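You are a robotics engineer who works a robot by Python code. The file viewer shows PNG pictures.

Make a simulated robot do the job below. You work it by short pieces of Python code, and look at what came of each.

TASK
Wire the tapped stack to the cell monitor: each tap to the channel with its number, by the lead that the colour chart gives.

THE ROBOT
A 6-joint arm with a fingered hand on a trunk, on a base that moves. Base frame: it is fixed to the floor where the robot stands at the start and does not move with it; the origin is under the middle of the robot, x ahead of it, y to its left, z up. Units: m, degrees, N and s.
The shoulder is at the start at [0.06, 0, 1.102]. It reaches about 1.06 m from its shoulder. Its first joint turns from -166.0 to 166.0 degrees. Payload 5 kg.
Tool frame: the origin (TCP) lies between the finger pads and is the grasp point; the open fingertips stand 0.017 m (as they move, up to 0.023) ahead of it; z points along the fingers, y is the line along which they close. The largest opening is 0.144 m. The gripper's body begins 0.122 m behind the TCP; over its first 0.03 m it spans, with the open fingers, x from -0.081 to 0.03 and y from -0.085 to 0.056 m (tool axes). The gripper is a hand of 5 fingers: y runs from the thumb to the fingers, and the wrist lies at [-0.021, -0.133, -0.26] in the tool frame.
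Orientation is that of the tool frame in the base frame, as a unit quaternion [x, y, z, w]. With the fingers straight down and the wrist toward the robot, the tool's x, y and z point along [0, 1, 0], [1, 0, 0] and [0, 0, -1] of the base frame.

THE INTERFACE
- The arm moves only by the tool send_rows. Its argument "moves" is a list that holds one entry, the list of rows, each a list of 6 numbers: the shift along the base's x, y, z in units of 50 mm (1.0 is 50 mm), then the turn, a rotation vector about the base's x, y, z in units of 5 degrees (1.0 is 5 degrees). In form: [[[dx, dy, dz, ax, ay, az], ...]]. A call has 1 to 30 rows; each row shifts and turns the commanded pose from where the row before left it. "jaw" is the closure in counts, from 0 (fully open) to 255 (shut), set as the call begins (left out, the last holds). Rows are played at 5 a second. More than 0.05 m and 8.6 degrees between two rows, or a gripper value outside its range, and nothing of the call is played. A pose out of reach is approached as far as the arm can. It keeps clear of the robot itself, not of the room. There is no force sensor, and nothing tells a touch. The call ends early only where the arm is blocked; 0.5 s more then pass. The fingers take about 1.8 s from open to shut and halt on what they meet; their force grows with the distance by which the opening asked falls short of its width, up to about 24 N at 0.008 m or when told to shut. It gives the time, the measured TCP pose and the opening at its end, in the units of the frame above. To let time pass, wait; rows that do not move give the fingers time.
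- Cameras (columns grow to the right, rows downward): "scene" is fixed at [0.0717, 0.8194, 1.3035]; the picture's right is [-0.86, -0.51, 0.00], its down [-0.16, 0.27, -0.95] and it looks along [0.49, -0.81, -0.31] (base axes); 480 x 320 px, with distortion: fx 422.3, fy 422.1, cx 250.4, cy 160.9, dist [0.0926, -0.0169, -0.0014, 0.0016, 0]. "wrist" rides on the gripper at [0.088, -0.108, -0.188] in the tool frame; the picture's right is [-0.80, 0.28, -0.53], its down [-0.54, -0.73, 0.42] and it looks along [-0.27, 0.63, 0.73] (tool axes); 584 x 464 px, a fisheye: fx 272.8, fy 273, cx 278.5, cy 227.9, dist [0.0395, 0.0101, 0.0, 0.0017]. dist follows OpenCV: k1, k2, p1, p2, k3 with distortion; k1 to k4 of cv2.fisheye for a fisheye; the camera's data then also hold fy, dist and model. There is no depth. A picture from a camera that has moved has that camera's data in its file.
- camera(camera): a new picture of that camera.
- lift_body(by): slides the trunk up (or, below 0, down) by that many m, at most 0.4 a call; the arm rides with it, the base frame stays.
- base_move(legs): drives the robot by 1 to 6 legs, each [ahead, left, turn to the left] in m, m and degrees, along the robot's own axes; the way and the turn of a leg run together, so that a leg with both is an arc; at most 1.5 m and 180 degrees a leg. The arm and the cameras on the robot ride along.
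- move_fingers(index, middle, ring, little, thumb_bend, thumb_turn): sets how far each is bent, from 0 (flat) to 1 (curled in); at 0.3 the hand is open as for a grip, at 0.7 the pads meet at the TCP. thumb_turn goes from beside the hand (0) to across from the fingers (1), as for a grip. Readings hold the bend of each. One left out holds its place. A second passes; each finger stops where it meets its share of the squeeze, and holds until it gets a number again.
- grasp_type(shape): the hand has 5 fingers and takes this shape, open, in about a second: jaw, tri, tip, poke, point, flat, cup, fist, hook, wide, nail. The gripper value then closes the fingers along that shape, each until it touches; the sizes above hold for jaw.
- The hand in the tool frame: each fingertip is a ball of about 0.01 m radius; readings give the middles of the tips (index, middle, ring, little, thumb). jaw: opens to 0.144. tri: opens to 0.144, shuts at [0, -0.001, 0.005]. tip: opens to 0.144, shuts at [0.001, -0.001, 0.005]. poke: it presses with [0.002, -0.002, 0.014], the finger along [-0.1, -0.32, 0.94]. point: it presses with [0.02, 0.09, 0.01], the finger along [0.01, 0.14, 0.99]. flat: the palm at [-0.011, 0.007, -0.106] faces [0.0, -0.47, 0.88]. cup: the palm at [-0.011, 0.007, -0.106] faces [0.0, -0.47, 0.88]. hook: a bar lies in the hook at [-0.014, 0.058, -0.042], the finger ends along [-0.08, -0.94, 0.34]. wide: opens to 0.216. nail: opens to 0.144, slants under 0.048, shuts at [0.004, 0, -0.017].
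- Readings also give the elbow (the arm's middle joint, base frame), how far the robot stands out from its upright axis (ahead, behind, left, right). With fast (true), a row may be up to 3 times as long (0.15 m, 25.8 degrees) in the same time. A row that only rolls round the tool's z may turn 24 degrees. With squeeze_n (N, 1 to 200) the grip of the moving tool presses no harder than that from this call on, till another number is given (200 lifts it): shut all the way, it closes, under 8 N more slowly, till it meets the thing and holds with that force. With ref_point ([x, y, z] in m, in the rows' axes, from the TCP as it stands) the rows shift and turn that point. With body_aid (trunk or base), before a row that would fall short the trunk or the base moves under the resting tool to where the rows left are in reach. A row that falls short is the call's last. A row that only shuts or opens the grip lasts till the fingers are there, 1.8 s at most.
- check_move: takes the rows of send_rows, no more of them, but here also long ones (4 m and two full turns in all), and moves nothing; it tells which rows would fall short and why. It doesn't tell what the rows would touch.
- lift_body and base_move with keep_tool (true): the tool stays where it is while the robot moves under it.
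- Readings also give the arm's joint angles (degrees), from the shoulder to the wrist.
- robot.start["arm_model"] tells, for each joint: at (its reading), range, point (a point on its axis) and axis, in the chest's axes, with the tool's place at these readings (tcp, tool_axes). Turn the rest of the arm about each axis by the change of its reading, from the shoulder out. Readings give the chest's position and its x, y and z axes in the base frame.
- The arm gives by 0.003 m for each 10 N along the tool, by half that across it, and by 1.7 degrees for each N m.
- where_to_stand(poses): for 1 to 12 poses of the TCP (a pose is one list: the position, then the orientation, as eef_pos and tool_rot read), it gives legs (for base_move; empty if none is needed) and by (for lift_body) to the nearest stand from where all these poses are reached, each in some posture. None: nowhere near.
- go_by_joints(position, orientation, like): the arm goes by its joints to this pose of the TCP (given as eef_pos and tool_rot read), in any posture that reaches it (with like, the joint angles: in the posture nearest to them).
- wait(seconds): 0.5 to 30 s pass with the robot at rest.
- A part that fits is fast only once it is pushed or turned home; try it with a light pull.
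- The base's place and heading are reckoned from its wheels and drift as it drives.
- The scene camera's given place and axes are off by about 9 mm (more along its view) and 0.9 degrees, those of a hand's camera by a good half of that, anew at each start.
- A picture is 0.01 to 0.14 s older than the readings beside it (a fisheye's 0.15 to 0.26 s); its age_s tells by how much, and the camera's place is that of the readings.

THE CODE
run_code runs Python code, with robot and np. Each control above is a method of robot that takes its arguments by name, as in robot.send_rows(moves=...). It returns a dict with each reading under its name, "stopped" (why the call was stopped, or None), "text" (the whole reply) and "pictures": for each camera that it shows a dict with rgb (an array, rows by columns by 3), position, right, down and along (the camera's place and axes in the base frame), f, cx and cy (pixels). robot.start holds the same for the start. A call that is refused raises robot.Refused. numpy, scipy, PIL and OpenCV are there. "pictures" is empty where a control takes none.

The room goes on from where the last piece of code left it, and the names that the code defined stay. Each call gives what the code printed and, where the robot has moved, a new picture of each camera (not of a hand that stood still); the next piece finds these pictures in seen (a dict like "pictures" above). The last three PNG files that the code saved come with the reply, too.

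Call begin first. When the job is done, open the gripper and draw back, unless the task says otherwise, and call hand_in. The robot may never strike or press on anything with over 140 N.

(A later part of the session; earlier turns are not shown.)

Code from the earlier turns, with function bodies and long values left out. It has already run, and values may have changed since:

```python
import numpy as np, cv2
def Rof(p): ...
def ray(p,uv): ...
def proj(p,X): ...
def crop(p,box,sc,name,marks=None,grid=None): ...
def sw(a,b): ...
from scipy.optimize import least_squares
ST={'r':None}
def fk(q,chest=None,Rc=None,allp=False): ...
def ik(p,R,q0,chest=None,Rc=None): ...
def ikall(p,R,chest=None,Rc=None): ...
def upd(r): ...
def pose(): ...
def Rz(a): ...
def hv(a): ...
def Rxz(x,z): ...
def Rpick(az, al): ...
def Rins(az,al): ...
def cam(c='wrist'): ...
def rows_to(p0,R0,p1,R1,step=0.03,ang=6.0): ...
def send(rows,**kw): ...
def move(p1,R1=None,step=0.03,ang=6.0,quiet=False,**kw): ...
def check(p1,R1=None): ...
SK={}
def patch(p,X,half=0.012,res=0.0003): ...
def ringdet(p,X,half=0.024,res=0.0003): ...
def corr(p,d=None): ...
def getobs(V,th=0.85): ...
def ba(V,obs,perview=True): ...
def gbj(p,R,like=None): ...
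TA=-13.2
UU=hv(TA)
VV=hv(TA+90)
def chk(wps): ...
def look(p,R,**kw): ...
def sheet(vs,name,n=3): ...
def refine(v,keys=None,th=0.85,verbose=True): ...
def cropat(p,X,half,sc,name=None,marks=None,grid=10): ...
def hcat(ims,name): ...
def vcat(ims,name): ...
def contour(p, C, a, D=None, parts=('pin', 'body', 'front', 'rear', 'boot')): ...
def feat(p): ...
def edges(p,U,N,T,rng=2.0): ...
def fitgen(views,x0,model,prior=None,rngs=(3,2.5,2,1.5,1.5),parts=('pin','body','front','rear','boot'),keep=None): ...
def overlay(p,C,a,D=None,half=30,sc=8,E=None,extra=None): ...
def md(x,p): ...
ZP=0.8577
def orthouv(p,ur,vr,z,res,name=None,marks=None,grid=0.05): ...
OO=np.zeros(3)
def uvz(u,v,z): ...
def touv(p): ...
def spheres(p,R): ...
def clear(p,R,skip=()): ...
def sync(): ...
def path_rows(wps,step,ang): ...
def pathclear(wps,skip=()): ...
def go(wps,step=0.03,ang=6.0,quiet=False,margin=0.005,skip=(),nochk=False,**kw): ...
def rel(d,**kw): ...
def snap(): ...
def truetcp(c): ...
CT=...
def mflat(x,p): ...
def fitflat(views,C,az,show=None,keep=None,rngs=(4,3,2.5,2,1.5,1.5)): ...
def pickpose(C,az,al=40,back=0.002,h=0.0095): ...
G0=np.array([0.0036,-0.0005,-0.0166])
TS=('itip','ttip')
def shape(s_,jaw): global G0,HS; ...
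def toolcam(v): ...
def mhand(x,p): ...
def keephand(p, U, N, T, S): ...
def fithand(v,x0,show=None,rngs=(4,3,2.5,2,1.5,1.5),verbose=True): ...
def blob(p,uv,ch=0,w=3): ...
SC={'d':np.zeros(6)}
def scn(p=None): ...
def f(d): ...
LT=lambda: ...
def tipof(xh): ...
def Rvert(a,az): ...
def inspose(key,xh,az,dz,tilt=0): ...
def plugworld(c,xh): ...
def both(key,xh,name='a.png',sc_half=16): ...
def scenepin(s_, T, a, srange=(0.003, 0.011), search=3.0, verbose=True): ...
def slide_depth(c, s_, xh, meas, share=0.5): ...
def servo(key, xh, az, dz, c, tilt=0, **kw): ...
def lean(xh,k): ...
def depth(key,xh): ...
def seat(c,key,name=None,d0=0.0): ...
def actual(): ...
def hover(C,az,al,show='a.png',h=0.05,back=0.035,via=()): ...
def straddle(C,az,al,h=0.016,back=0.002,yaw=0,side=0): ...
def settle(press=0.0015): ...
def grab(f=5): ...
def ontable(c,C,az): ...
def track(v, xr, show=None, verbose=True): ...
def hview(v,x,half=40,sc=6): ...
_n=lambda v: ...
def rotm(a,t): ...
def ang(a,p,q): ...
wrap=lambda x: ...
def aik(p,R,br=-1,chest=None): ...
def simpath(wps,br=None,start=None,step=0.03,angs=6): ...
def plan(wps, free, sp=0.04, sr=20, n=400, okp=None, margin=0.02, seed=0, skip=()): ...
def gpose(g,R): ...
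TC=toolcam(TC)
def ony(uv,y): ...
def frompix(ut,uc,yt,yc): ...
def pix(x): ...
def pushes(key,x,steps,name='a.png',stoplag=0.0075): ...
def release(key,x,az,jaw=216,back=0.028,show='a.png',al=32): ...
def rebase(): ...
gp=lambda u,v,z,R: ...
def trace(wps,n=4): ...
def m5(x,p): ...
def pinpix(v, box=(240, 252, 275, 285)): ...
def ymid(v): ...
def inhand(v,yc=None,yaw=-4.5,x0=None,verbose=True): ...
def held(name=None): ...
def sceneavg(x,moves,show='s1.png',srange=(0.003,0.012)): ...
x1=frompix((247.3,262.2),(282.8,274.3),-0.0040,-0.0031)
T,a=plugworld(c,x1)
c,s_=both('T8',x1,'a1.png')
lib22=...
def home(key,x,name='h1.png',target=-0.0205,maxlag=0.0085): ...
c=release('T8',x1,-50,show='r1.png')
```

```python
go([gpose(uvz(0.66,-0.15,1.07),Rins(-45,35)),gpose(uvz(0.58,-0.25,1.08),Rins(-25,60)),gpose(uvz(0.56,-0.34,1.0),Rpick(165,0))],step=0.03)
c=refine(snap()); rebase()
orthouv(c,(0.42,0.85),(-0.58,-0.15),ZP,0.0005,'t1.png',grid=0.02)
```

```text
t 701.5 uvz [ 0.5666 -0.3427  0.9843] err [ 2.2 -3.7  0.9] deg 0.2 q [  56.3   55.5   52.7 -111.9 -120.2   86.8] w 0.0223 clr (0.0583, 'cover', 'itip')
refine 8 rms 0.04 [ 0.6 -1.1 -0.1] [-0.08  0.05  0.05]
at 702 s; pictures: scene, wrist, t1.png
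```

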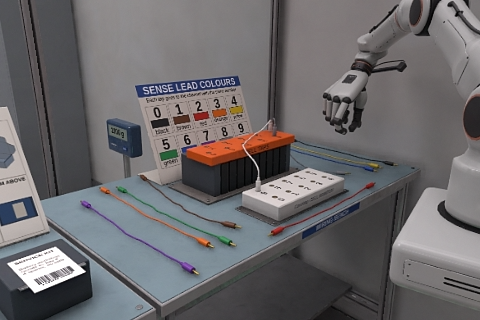

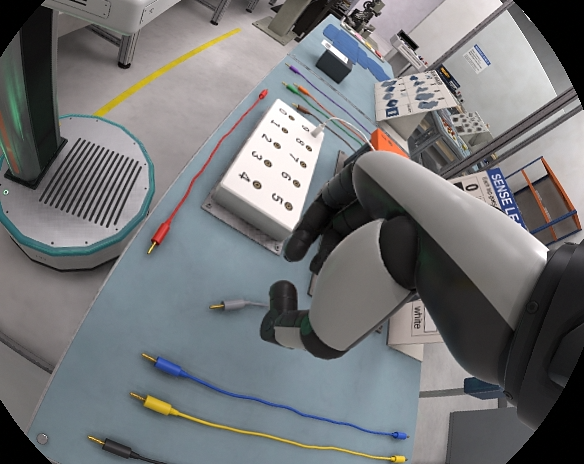

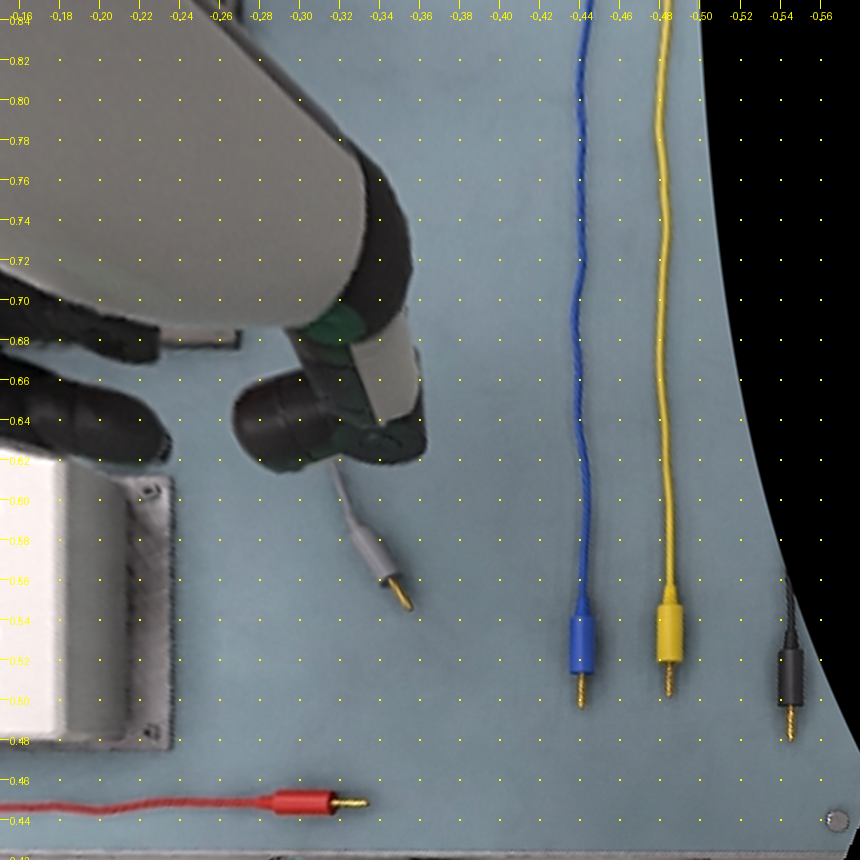

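```python
Ct,azt=fitflat([c],uvz(0.571,-0.339,ZP),200,'a1.png'); Ct_uv=touv(Ct)
lib23=r'''
WM={'R':np.eye(3),'t':np.zeros(3)}
def scn(p=None):
    q=corr(p if p is not None else cam('scene'),SC['d']); R=WM['R']@Rof(q); q['position']=WM['R']@q['position']+WM['t']; q['right'],q['down'],q['along']=R.T; return q
def register(views):
    global OO,UU,VV,TA
    tot=np.zeros(3)
    for half in(0.03,0.016):
        ob=[]
        for v in views:
            c=corr(v)
            for k in SK:
                uv,sc=ringdet(c,SK[k],half=half)
                if sc>0.86: ob.append((c,k,uv))
        c0=np.mean([SK[k] for _,k,_ in ob],0)
        def f(x):
            R=Rz(np.degrees(x[2])); return np.concatenate([proj(c,R@(SK[k]-c0)+c0+[x[0],x[1],0])-uv for c,k,uv in ob])
        o=least_squares(f,np.zeros(3),x_scale=1e-3,loss='soft_l1'); R=Rz(np.degrees(o.x[2])); t=c0+[o.x[0],o.x[1],0]-R@c0
        for k in SK: SK[k]=R@SK[k]+t
        OO=R@OO+t; UU=R@UU; VV=R@VV; TA+=np.degrees(o.x[2]); WM['R']=R@WM['R']; WM['t']=R@WM['t']+t
        print('register',len(ob),'shift mm',np.round(o.x[:2]*1000,1),'deg %.2f'%np.degrees(o.x[2]),'rms px %.2f'%np.sqrt(np.mean(o.fun**2)))
def basemove(du,dv,turn=0):
    h=ST['r']['robot x, y, heading'][2]; d=Rz(-h)@(UU*du+VV*dv)
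    r=upd(robot.base_move(legs=[[float(d[0]),float(d[1]),float(turn)]])); print(r['robot x, y, heading'],r['stopped'],'base uv',touv(np.r_[r['robot x, y, heading'][:2],0])); snap(); rebase()
'''
open('lib23.py','w').write(lib23); exec(lib23)
go([gpose(uvz(0.55,-0.25,1.13),Rpick(160,0)),gpose(uvz(0.60,0.12,1.13),Rpick(160,0))],step=0.04)
basemove(0,-0.2)
vs=[cam()]
go([gpose(uvz(0.56,-0.06,1.10),Rpick(150,10))]); vs.append(snap())
go([gpose(uvz(0.60,-0.12,1.12),Rins(-20,65))]); vs.append(snap())
register(vs); print(TA)
```

```text
flat fit uv [ 0.5713 -0.3366  0.8577] az 202.7 med res 0.12
t 706.0 uvz [0.602  0.1224 1.1149] err [-1.1  2.6  1.5] deg 0.0 q [  16.    19.    92.7 -116.4  -83.4  103.5] w 0.0223 clr (0.1004, 'wall', 'wrist')
[-0.0486, -0.1912, -0.4] None base uv [-0.0037 -0.1972  0.    ]
t 709.5 uvz [ 0.562  -0.0618  1.0808] err [ 0.7 -2.3 -2.2] deg 0.2 q [  15.2   18.1   99.8 -115.5  -79.8  112. ] w 0.0223 clr (0.15, 'cover', 'rpip')
t 712.2 uvz [ 0.6111 -0.1219  1.1068] err [ 0.5 -1.3  0.3] deg 0.3 q [  20.1    5.2  113.7 -112.6  -58.1   65.9] w 0.0223 clr (0.1549, 'cover', 'rpip')
register 34 shift mm [ 0.1 -0.2] deg -0.03 rms px 0.57
register 34 shift mm [-0.  0.] deg 0.00 rms px 0.57
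-13.229118711427185
at 713 s; pictures: scene, wrist, a1.png
```

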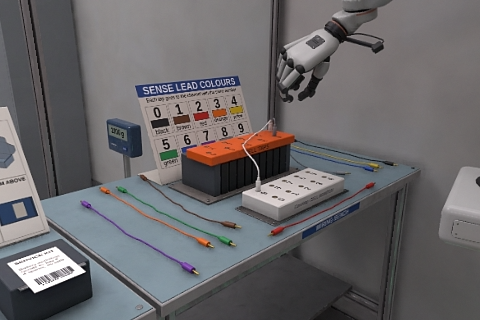

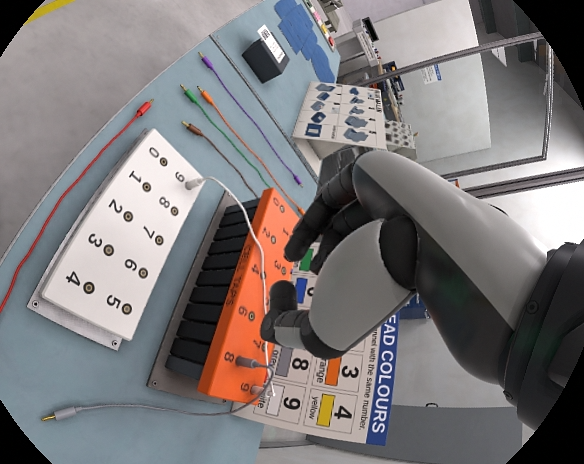

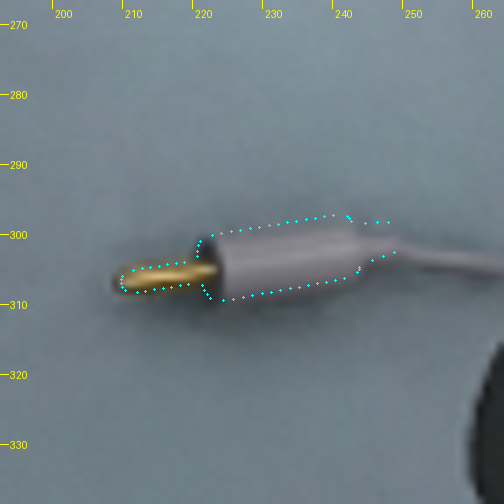

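```python
lib24=r'''
def pickup(C,az,al=27,yaw=-4,name='p1.png',f=5,fhold=24,refit=True):
    c1,g=straddle(C,az,al,h=0.017,yaw=yaw,side=0.002)
    if refit:
        C2,az2=fitflat([c1],C,az,keep=keephand,rngs=(3,2.5,2,1.5))
        d=C2-C
        if np.linalg.norm(d)>0.006 or abs(az2-az)>15:
            overlay(c1,C2,hv(az2),half=45,sc=7).save(name); raise RuntimeError('plug moved')
        p,R=pickpose(C2,az+yaw,al,h=0.017); e=p+R@G0+R[:,1]*0.002-g; e[2]=0
        if np.linalg.norm(e)>0.0012: rel(e,skip=TS,margin=0.001,quiet=True)
        C,az=C2,az2
    c1=settle(); c2=grab(f)
    if ST['r']['gripper_width']<0.004: hcat([crop(c_,(235,225,335,325),6,None,grid=10) for c_ in(c1,c2)],name); raise RuntimeError('bad grip')
    send([[0]*6]*2,jaw=255,squeeze_n=fhold)
    rel([0,0,0.025],step=0.006,skip=TS,margin=-0.01); v=snap(); held(); x=inhand(v)
    hcat([hview(c1,x),hview(c2,x),hview(v,x)],name); return x
'''
open('lib24.py','w').write(lib24); exec(lib24)
Ct=uvz(*Ct_uv)
p,R=pickpose(Ct,azt-4,27); print(aik(p,R),clear(p,R,TS)[:3])
Ct,azt,c=hover(Ct,azt,27,show='a1.png',h=0.06,back=0.03,via=[gpose(uvz(0.56,-0.33,1.05),Rpick(180,5))])
xg=pickup(Ct,azt)
```

```text
[  28.4175   71.931    48.2278 -124.2392 -130.5009   97.8262] [(0.0043, 'table', 'rpip'), (0.0153, 'mflange', 'lpip'), (0.0353, 'monitor', 'lpip')]
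t 716.7 uvz [ 0.592  -0.3187  0.9054] err [-1.1  1.5 -1.9] deg 0.2 q [  25.3   70.4   42.4 -114.6 -144.7  108.3] w 0.0223 clr (0.0175, 'cover', 'palm')
refine 5 rms 0.03 [ 0.8 -1.2  0.8] [ 0.    0.06 -0.01]
flat fit uv [ 0.5715 -0.337   0.8577] az 200.6 med res 0.12
straddle: G-plug along,side,height mm [-1.   1.2 18.3]
flat fit uv [ 0.571  -0.339   0.8577] az 201.1 med res 0.25
G height 18.4 -> 9.4
closed 0.0077 [0.0049, 0.0109, -0.0163] [0.0041, -0.018, -0.0187]
t 727.0 uvz [ 0.5684 -0.3389  0.8675] err [ 0.6 -0.3 -1.1] deg 0.1 q [  28.9   69.2   50.1 -122.6 -131.5  100. ] w 0.0041 clr (0.0157, 'table', 'rpip')
hand fit C [  4.3  -3.1 -11. ] alpha 8.6 yaw -4.5 tip [34.8 -5.5 -6.4] res 0.26
   px [[249.7, 259.9], [283.2, 274.1]] ymid -3.0 w 0.0041
at 728 s; pictures: scene, wrist, a1.png, p1.png
```

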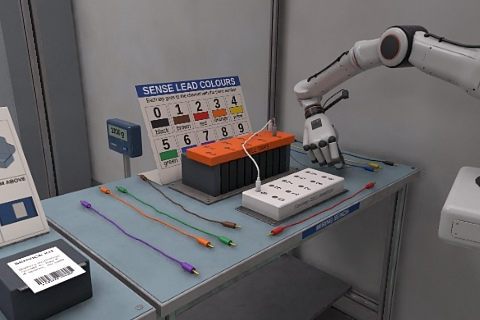

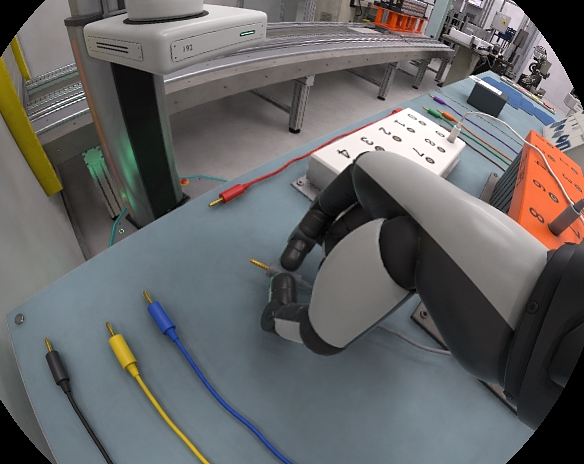

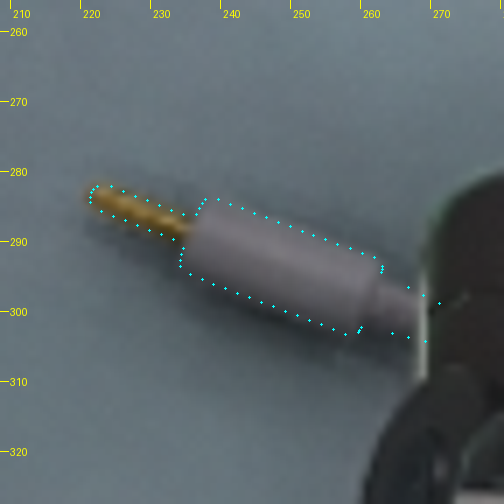

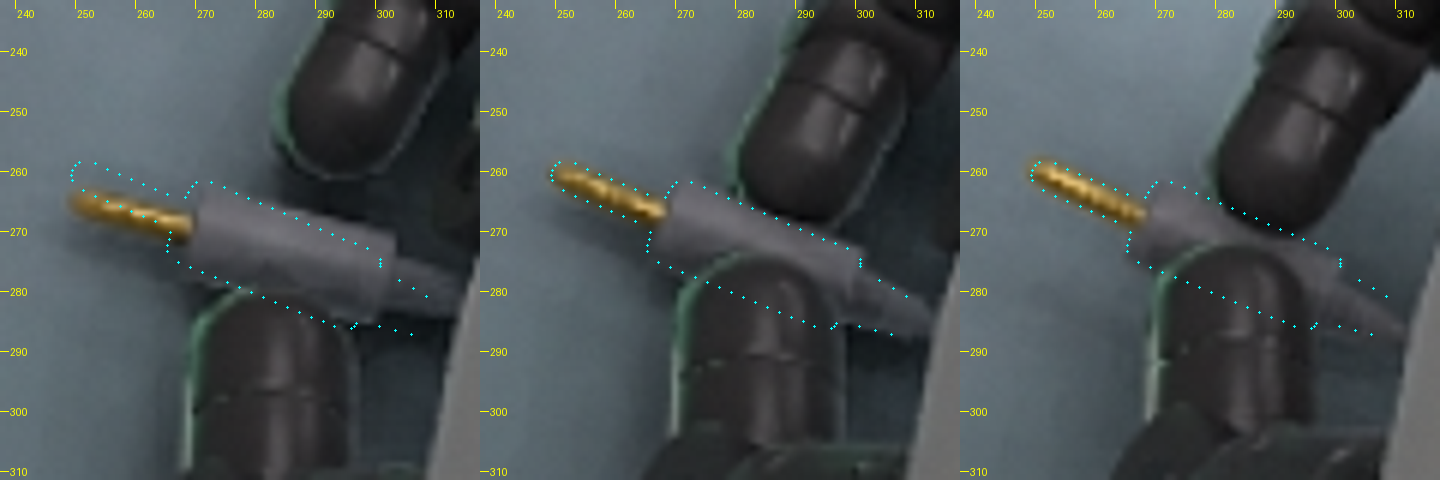

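```python
lib25=r'''
def inhand(v,x0=None,al=23.5,sal=1.5,verbose=True,yc=None):
    yc=ymid(v) if yc is None else yc; t=toolcam(v)
    if x0 is None:
        ut,e=pinpix(v); x0=fromal(ut,ut+e*36.7,yc,al)
    pr=lambda x:np.array([(x[1]-yc)/0.0001,(x[3]-np.radians(al))/np.radians(sal*0.3)])
    x,m,E=fitgen([t],x0,mhand,prior=pr,keep=keephand,rngs=(2,1.5,1.5,1.2))
    if verbose: say(x,'res %.2f w %s'%(m,ST['r']['gripper_width']))
    return x
def say(x,s=''):
    T=tipof(x)[0]; print('plug C',np.round(x[:3]*1000,1),'alpha %.1f yaw %.1f'%tuple(np.degrees(x[3:])),'tip',np.round(T*1000,1),'r %.1f'%((T[2]*0.9239-T[0]*0.3827)*1000),'px',np.round(pix(x),1).tolist(),s)
def fromal(ut,uc,yc,al):
    C=ony(uc,yc); n=np.array([-np.sin(np.radians(al)),0,np.cos(np.radians(al))]); r=ray(TC,ut); T=CT['p']+r*((C-CT['p'])@n)/(r@n)
    a=_n(T-C); return np.r_[T-a*LT(),np.arctan2(a[2],a[0]),np.arcsin(a[1])]
'''
open('lib25.py','w').write(lib25); exec(lib25)
v=cam(); xg=inhand(v)
p,R=inspose('M8',xg,12,0.02); print(aik(p-[0,0,0.04],R),clear(p-[0,0,0.04],R,TS)[:3])
W=[gpose(uvz(0.56,-0.32,1.02),Rpick(190,10)),gpose(uvz(0.54,-0.2,1.12),Rins(10,55)),gpose(uvz(0.55,-0.06,1.06),Rins(12,25)),(p+[0,0,0.03],R),(p,R)]
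w=plan(W,[0,1,2],sp=0.005,sr=8,skip=TS,margin=0.01)
go(w,step=0.014,ang=4,skip=TS); held()
c=refine(snap()); xg=inhand(c,xg)
c,s_=both('M8',xg,'a1.png'); T,a=plugworld(c,xg); scenepin(s_,T,a); crop(s_,(200,90,380,230),6,'s1.png')
```

```text
plug C [  4.   -3.1 -10.1] alpha 23.5 yaw 5.5 tip [32.3 -0.1  2.1] r -10.4 px [[249.8, 259.6], [282.9, 274.6]] res 0.22 w 0.0041
[ 17.9906  36.7987 128.3541 -55.6538 -75.304  -43.319 ] [(-0.0001, 'monitor', 'idip'), (0.0399, 'mflange', 'idip'), (0.0399, 'table', 'cam')]
plan cost 133 [[0.56, -0.32, 1.02], [0.54, -0.2, 1.12], [0.55, -0.06, 1.06], [0.58, -0.01, 0.98], [0.58, -0.01, 0.95]]
t 737.6 uvz [ 0.593  -0.0023  0.9443] err [ 0.8  3.8 -1.7] deg 0.3 q [ 17.6  30.6 129.7 -58.2 -74.1 -38.3] w 0.0036 clr (0.0383, 'cover', 'lmcp')
refine 8 rms 0.07 [ 0.8  0.5 -0.1] [-0.06  0.08 -0.01]
plug C [ 3.4 -2.9 -9.8] alpha 23.4 yaw 4.0 tip [31.7 -0.7  2.4] r -9.9 px [[250.0, 260.6], [283.4, 274.9]] res 0.16 w 0.0036
refine 8 rms 0.08 [-0.2  0.3 -0.2] [-0.04  0.08 -0.01]
tip-socket uvz mm [ 1.59  2.73 18.93] tilt uv deg [ 0.7 -1. ] w 0.0036
scene pin offset px: colour 1.00 (2.5) lum 1.70 (3.5)
at 739 s; pictures: scene, wrist, a1.png, s1.png
```

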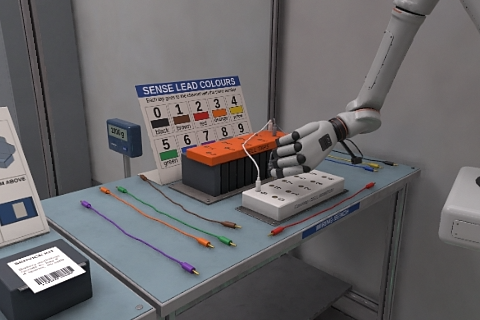

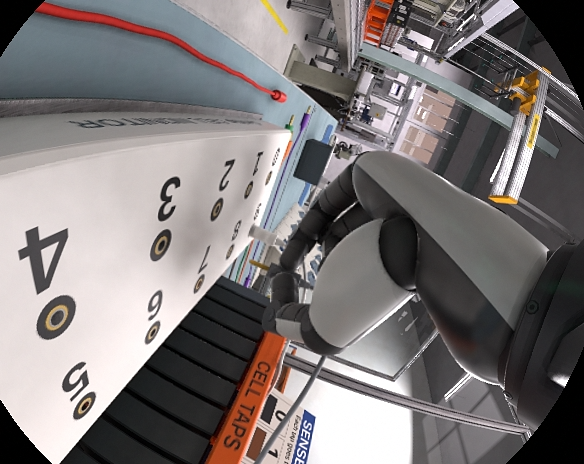

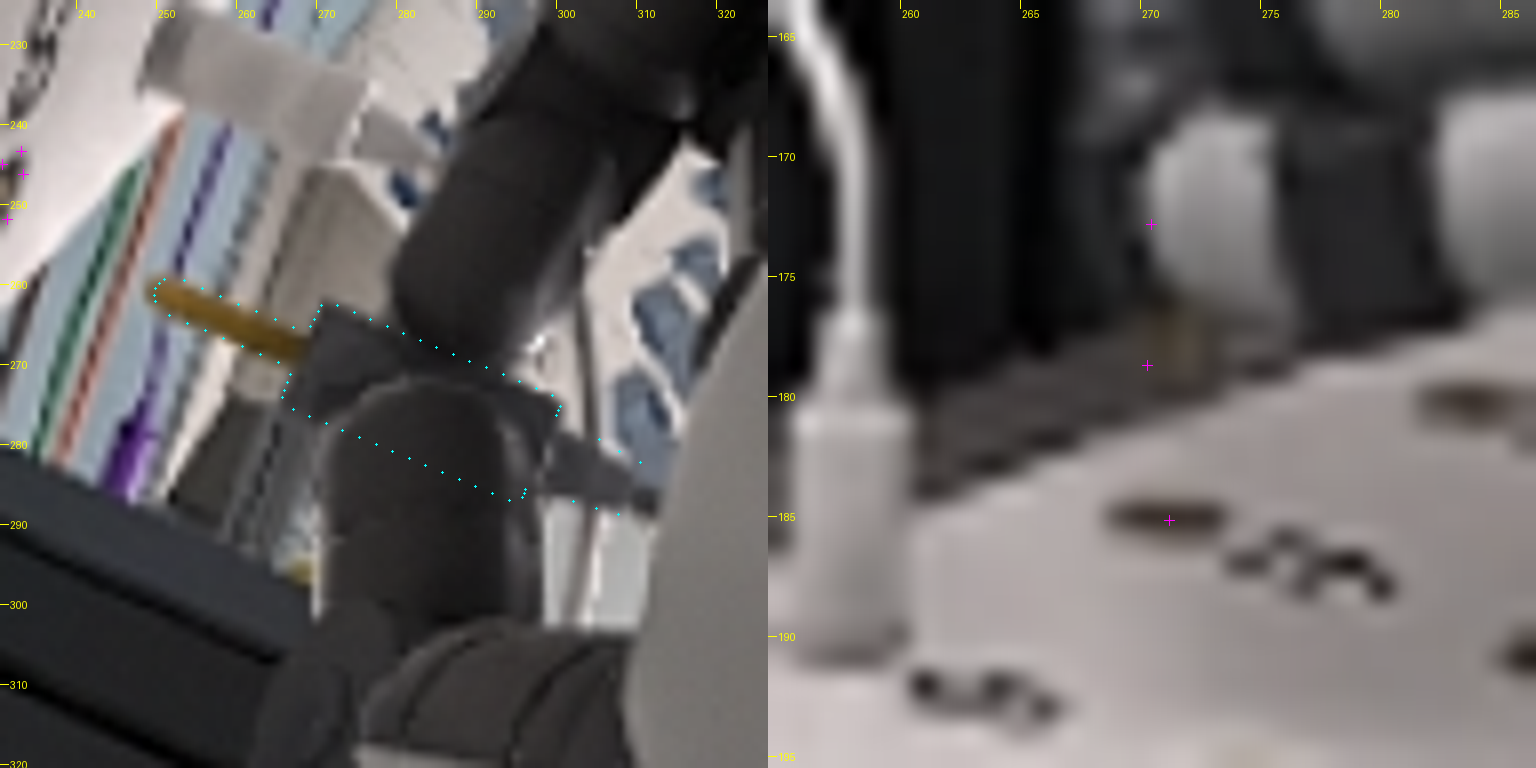

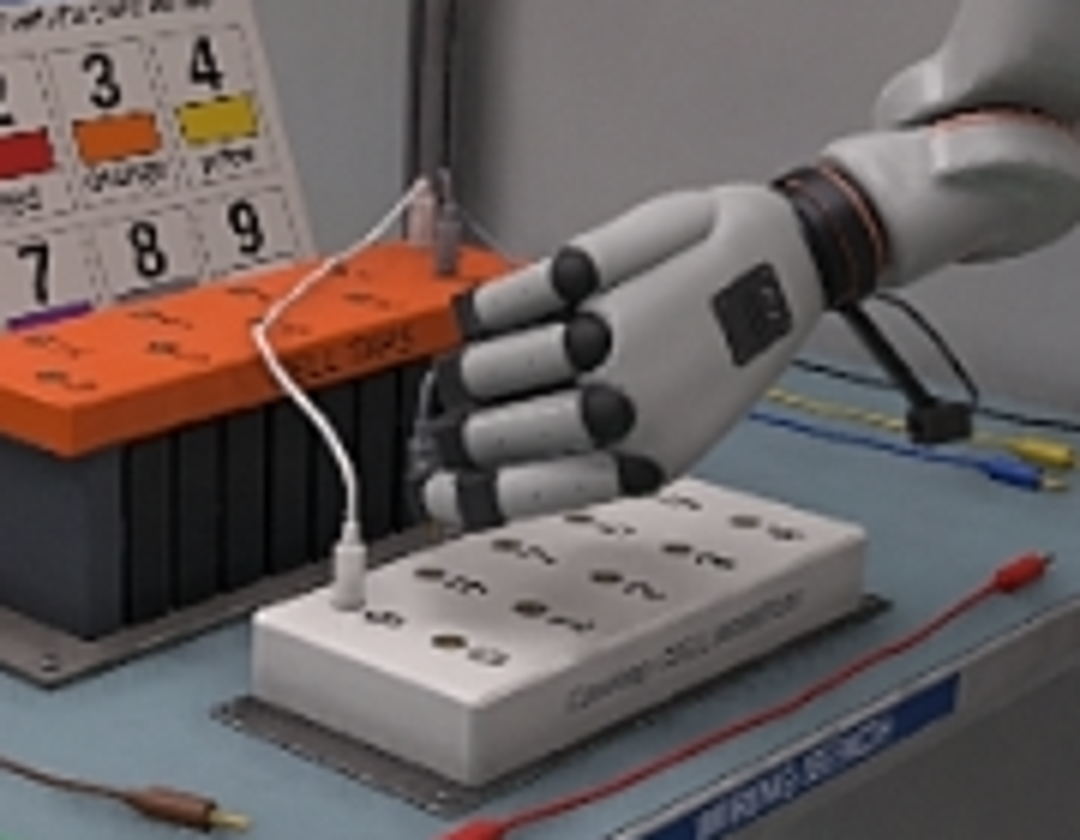

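```python
import glob, os
import re
srcs={}
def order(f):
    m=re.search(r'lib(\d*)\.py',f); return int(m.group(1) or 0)
for f in sorted(glob.glob('/workdir/runs/start0/lib*.py'),key=order):
    t=open(f).read()
    for m in re.finditer(r'^def (\w+)\(.*?(?=^\S|\Z)',t,flags=re.S|re.M):
        pass
    parts=re.split(r'(?m)^(?=def )',t)
    for p_ in parts:
        m=re.match(r'def (\w+)',p_)
        if m: srcs[m.group(1)]=(os.path.basename(f),p_)
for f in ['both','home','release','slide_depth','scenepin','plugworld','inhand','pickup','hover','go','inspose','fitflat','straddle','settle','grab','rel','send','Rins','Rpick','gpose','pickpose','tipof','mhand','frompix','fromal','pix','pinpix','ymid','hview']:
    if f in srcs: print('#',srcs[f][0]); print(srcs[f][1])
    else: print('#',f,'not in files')
```

```text
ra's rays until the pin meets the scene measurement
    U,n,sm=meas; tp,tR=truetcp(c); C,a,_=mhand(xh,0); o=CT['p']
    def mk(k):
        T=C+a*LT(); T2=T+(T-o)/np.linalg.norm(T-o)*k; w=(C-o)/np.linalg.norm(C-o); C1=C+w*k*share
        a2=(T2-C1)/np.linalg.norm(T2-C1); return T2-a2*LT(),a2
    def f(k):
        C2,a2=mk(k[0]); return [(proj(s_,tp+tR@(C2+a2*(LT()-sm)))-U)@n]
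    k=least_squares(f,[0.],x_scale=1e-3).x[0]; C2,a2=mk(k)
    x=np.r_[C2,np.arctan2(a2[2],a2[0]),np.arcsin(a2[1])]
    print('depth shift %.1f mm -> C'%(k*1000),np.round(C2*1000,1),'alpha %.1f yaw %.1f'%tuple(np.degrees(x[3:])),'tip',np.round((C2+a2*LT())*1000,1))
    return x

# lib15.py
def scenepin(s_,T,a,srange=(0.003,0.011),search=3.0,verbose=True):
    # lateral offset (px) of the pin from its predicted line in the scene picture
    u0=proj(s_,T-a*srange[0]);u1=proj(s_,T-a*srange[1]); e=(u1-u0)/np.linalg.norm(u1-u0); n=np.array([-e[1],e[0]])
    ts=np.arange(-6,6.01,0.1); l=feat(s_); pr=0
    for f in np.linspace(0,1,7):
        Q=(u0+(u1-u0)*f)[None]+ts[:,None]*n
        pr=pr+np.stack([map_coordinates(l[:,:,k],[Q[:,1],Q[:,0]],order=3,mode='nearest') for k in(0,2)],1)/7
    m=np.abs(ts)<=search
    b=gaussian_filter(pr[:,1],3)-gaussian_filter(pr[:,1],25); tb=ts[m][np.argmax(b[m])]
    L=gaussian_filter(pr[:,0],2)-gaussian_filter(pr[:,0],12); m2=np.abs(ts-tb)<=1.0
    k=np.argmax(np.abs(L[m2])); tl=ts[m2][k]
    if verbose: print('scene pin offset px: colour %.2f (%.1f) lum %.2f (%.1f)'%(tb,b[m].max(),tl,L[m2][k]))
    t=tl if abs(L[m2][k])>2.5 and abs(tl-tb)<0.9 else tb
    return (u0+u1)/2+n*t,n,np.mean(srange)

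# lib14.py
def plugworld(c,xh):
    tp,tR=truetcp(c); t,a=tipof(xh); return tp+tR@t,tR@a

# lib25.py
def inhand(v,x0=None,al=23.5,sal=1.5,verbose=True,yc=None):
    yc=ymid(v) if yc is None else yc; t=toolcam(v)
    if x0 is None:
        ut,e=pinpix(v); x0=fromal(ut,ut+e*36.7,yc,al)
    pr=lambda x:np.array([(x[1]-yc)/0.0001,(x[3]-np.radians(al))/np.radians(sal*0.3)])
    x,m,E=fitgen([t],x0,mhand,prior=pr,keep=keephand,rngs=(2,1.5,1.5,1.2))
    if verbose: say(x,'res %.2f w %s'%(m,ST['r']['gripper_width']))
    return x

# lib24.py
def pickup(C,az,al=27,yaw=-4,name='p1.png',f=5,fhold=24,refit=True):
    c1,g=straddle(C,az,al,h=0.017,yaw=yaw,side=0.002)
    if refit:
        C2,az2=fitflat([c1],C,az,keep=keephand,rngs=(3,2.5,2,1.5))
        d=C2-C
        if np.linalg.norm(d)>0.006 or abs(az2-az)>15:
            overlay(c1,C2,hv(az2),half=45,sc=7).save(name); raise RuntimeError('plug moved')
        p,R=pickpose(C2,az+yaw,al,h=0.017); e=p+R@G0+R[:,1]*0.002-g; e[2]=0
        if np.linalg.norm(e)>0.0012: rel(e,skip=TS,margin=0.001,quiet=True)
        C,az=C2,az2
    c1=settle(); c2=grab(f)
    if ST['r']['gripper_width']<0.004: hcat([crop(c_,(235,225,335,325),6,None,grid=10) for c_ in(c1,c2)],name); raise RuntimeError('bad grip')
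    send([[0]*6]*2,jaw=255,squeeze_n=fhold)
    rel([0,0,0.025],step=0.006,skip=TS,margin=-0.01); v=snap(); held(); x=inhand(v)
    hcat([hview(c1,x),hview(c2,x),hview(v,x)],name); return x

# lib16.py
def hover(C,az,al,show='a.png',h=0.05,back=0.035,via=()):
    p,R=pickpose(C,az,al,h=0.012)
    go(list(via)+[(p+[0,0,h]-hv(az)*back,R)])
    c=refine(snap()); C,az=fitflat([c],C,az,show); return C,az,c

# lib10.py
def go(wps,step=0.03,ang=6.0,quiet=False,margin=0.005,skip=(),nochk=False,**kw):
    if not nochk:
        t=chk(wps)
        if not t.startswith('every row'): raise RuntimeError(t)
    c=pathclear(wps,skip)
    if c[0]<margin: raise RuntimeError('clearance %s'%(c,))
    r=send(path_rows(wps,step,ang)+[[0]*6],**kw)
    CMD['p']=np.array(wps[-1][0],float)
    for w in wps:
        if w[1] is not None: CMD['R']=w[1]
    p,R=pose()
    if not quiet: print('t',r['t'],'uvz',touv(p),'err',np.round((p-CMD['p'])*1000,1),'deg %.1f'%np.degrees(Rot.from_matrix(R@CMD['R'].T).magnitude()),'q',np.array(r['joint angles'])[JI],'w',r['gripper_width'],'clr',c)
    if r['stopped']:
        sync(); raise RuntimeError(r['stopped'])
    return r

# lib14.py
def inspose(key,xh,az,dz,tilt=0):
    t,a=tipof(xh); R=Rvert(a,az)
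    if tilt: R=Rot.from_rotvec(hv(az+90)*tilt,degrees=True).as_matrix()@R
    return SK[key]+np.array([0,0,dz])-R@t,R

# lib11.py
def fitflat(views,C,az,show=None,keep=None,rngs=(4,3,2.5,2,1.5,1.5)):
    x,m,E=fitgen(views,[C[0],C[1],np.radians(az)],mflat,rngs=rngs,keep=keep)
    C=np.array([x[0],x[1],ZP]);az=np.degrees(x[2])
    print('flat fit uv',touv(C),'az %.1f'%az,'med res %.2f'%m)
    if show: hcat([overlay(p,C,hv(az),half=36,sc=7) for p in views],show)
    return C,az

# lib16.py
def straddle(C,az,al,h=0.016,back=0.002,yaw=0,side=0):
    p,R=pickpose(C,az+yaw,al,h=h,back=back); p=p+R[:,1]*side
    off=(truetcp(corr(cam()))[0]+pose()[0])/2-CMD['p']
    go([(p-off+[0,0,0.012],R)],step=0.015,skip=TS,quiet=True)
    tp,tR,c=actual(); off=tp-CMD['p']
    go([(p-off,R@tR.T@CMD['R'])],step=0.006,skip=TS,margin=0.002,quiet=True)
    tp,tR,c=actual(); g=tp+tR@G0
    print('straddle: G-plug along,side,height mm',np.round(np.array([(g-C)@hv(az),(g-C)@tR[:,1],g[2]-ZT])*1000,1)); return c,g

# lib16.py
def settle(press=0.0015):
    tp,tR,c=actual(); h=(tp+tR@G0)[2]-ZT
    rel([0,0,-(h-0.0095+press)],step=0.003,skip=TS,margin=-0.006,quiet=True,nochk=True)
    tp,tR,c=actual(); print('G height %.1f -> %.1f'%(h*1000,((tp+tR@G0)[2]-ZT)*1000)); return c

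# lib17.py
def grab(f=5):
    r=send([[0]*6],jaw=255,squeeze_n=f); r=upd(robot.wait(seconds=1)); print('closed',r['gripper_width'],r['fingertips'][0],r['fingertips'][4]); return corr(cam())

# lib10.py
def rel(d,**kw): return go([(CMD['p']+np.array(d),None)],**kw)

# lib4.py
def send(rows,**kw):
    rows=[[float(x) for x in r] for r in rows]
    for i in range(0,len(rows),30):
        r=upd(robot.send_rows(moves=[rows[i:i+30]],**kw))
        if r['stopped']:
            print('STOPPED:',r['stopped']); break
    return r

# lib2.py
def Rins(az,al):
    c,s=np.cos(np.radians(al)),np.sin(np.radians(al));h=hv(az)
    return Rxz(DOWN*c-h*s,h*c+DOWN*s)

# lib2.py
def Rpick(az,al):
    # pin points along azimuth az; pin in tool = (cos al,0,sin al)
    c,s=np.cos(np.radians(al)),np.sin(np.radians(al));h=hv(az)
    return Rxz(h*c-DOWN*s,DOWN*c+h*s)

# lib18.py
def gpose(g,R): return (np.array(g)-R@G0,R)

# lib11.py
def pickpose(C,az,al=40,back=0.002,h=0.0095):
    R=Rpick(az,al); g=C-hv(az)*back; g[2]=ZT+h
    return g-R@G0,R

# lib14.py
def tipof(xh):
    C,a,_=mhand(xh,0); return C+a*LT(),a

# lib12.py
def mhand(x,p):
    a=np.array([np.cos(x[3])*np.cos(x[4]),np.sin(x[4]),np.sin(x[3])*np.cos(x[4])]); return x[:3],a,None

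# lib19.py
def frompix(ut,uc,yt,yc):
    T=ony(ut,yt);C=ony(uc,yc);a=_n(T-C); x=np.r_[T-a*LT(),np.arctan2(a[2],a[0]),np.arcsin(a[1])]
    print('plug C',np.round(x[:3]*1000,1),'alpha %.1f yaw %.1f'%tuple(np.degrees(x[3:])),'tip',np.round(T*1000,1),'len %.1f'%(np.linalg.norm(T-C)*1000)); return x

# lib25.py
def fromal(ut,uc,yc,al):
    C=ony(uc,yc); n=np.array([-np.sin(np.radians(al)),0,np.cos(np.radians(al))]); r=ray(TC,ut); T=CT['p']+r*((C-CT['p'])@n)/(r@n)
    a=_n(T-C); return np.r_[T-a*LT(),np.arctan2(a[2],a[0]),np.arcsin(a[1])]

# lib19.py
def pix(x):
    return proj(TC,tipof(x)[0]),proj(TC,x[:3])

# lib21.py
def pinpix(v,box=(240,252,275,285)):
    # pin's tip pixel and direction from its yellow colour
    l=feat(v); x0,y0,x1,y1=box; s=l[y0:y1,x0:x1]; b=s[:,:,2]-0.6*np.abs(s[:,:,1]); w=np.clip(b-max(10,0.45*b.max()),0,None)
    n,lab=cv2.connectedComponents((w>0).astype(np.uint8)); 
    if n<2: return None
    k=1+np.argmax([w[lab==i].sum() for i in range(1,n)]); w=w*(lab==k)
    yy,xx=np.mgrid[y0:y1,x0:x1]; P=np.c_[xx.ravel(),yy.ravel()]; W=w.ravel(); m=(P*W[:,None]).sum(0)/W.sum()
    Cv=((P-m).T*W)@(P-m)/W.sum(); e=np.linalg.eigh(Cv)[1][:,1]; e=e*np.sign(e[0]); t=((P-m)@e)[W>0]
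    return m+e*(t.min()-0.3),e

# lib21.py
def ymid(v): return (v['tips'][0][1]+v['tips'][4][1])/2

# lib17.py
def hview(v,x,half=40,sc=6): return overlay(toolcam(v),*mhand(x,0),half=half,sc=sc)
at 739 s; pictures: none, as the robot has not moved
```

```python
c=refine(snap())
servo('M8',xg,12,0.009,c,step=0.006,skip=TS,margin=-0.002)
v=snap(); xg=inhand(v,xg)
c,s_=both('M8',xg,'b1.png')
T,a=plugworld(c,xg); meas=scenepin(s_,T,a)
```

```text
refine 9 rms 0.07 [-0.2  0.4 -0.3] [-0.04  0.08 -0.01]
t 739.9 uvz [ 0.5924 -0.0064  0.934 ] err [ 1.1  3.1 -2.1] deg 0.3 q [ 18.1  32.2 129.8 -56.9 -74.8 -39. ] w 0.0036 clr (0.031, 'monitor', 'idip')
plug C [ 3.3 -2.9 -9.8] alpha 23.6 yaw 3.9 tip [31.6 -0.8  2.5] r -9.8 px [[250.0, 260.8], [283.5, 274.9]] res 0.18 w 0.0036
refine 8 rms 0.08 [-0.9 -0.5 -1.3] [-0.07  0.08 -0.01]
tip-socket uvz mm [-0.48 -0.45  9.58] tilt uv deg [ 0.1 -0.5] w 0.0036
scene pin offset px: colour 0.70 (1.5) lum 0.10 (-4.5)
at 741 s; pictures: scene, wrist, b1.png
```

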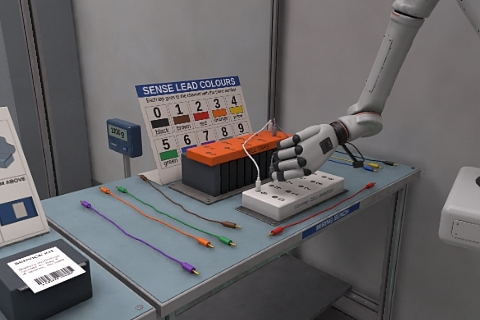

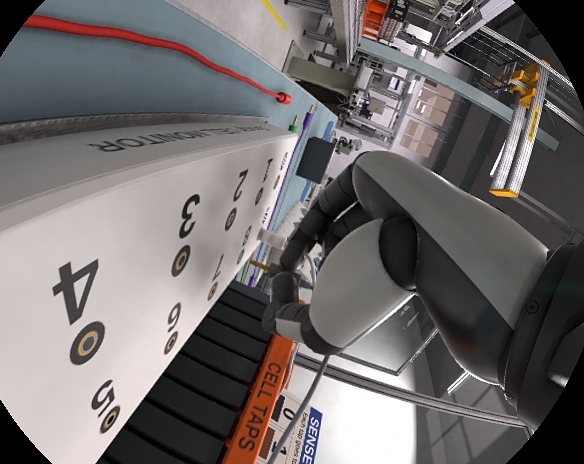

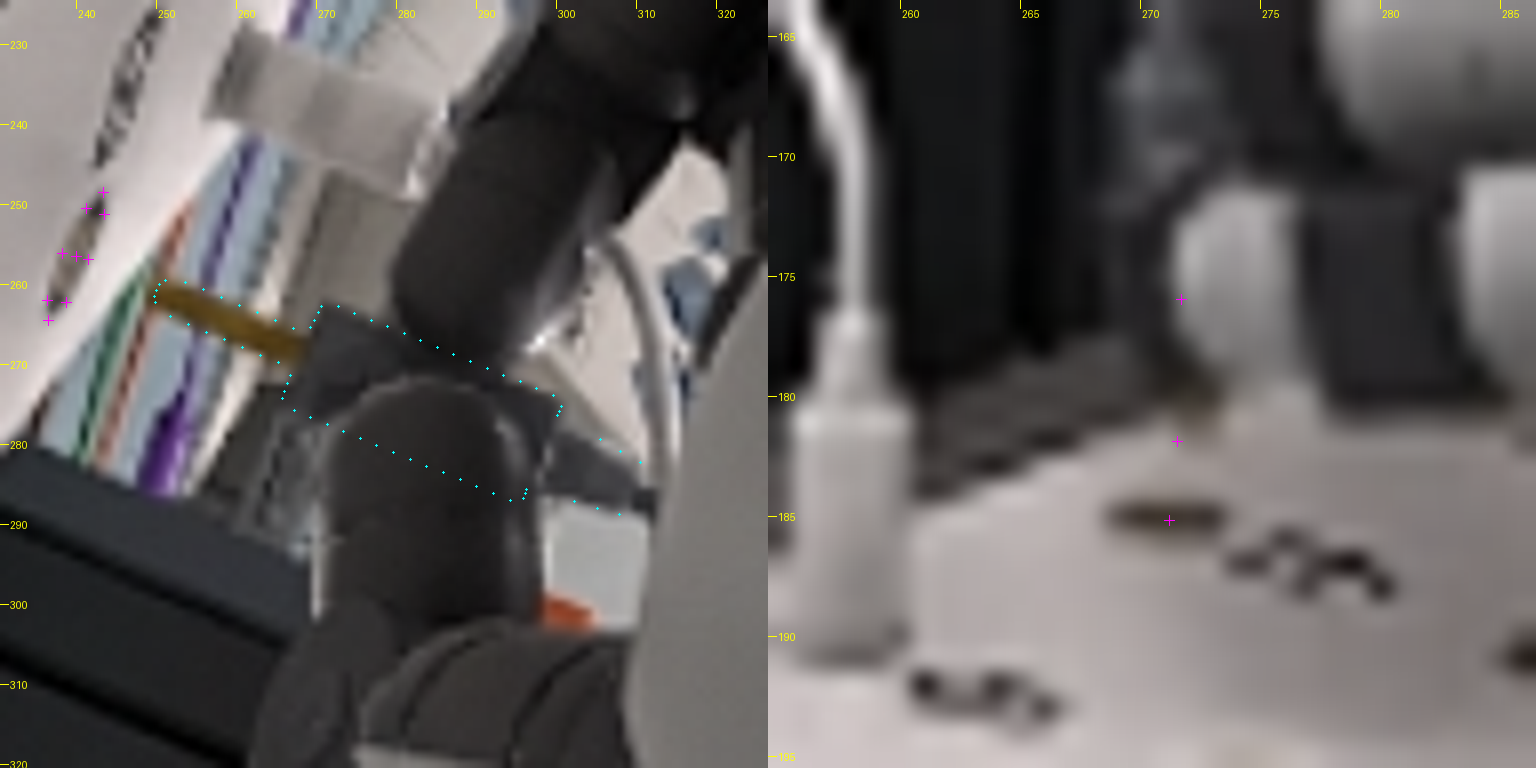

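```python
servo('M8',xg,12,0.004,c,step=0.004,skip=TS,margin=-0.004)
c,s_=both('M8',xg,'b2.png',sc_half=10)
T,a=plugworld(c,xg); meas=scenepin(s_,T,a,(0.001,0.005))
print(proj(s_,np.array([T,SK['M8']])))
np.set_printoptions(linewidth=200)
print(s_['rgb'][177:188,266:279].astype(int).sum(2)//3)
print((s_['rgb'][177:188,266:279,0].astype(int)-s_['rgb'][177:188,266:279,2]))
```

```text
t 741.6 uvz [ 0.5928 -0.008   0.9293] err [ 0.5  1.3 -1.3] deg 0.2 q [ 18.3  33.5 129.3 -56.3 -75.9 -39.3] w 0.0036 clr (0.0258, 'monitor', 'idip')
refine 6 rms 0.09 [-0.6 -0.5 -0.7] [-0.02  0.13  0.09]
tip-socket uvz mm [-0.37 -0.52  4.31] tilt uv deg [0.1 0.2] w 0.0036
scene pin offset px: colour 0.70 (2.1) lum 0.90 (-12.1)
[[271.5047 183.6885]
 [271.226  185.1832]]
[[  4  15  18  45  34  48 154 144 144 146 125  49  38]
 [  9  44  60  62  37  45 120 123 134 138 118  51  38]
 [ 65  65  62  62  39  38 102 129 124 127 118  64  39]
 [ 59  63  64  68  43  27  48 101 116 117 113  77  39]
 [ 67  58  56  62  82  70  52  77 123 130 130 106  47]
 [ 40  54 119 147 156 159  93  93 138 134 137 127  54]
 [151 174 173 171 169 164  98  88 134 133 135 133 114]
 [183 176 176 159 141 140 110 109 138 137 136 131 126]
 [180 176 166  94  59  54  57  57 116 141 136 133 126]
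 [178 175 169 143 125 108 103  97 128 113  65  88 126]
 [176 172 169 169 165 159 153 143  76  66 119  72  43]]
[[ 0  1  1  0  1  2  3  3  4  4  3  1  0]
 [ 3  2  3  2  1  1  2  3  5  4  2  0 -1]
 [ 4  4  3  3  2  2  3  4  5  3  1  0 -1]
 [ 5  4  5  4  4  4  6  7  6  4  3  1 -1]
 [ 5  5  6  6  6  9 12 12  9  7  5  3  1]
 [ 5  6  7  7  9 14 17 15 12  9  7  6  4]
 [ 7  8  8 10 12 15 18 17 13 10  9  9  6]
 [ 8  8  9 10 13 17 17 15 11 10 10  9  9]
 [10  9  8 11 15 18 17 13 11 10 10  9  9]
 [10  9  9 11 15 16 15 11  9  9  8  8  8]
 [10 10  9 11 13 13 12 10  9  8  8  8  7]]
at 742 s; pictures: scene, wrist, b2.png
```

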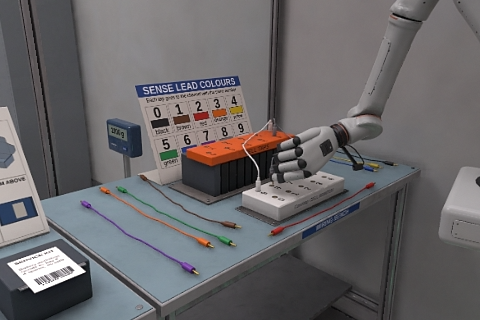

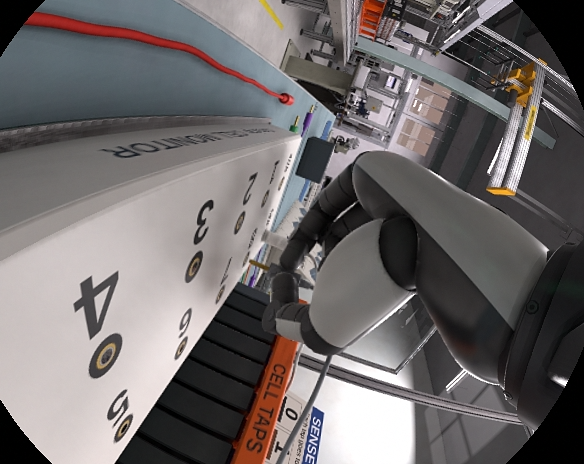

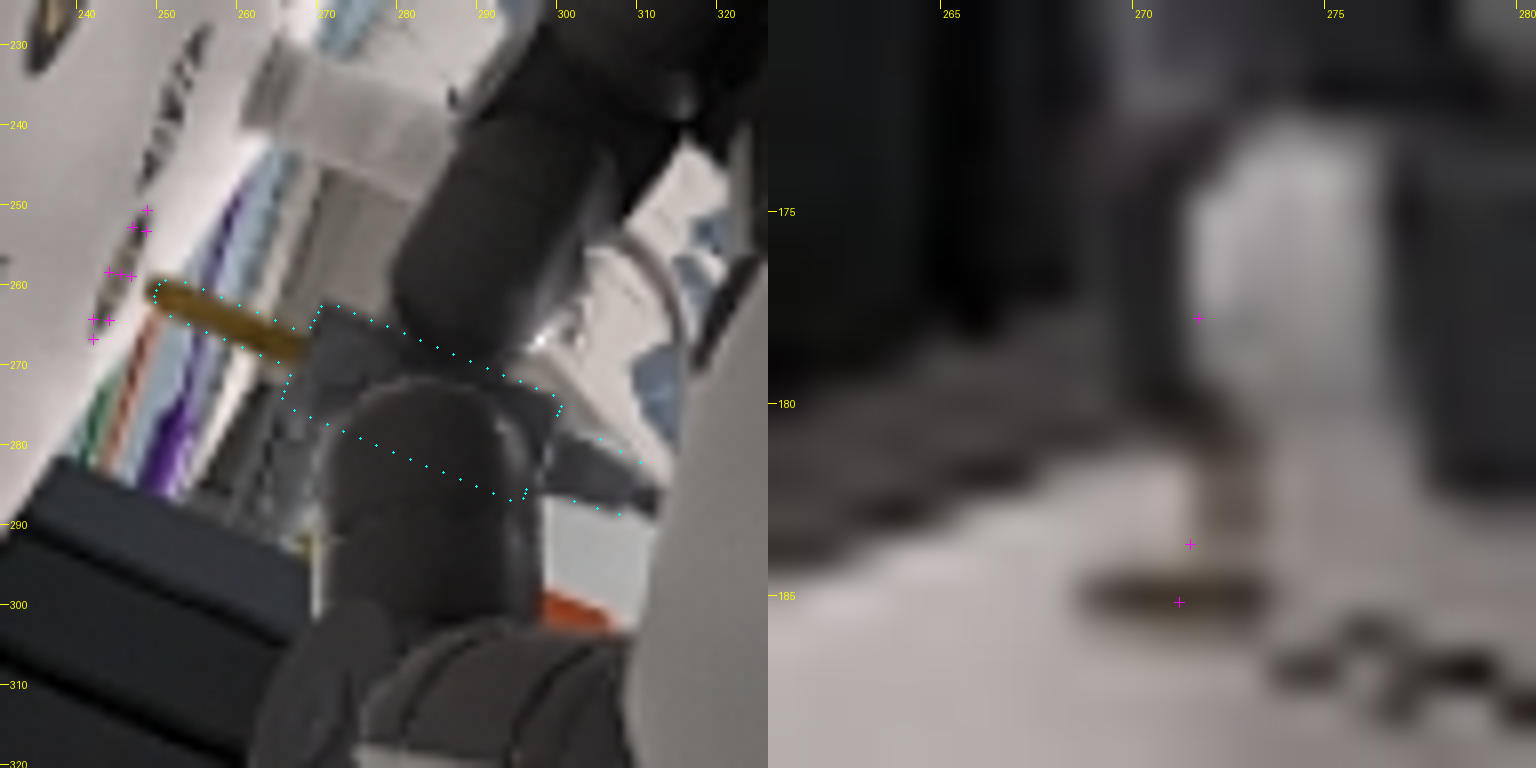

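```python
xg2=slide_depth(c,s_,xg,meas,share=0.5)
servo('M8',xg2,12,0.0035,c,step=0.004,skip=TS,margin=-0.004)
c,s_=both('M8',xg2,'b3.png',sc_half=10)
T,a=plugworld(c,xg2); meas=scenepin(s_,T,a,(0.001,0.005))
```

```text
depth shift -2.7 mm -> C [  3.5  -3.5 -11. ] alpha 21.4 yaw 2.7 tip [32.3 -2.1  0.3]
t 742.9 uvz [ 0.594  -0.0065  0.9298] err [ 0.4  1.1 -0.1] deg 0.3 q [ 18.6  35.3 129.3 -53.3 -79.  -40.6] w 0.0036 clr (0.0251, 'monitor', 'idip')
refine 5 rms 0.10 [-1.   0.5 -1.2] [-0.08  0.1   0.04]
tip-socket uvz mm [0.23 0.25 3.28] tilt uv deg [-0.   0.2] w 0.0036
scene pin offset px: colour 0.30 (3.1) lum -0.00 (-20.2)
at 743 s; pictures: scene, wrist, b3.png
```

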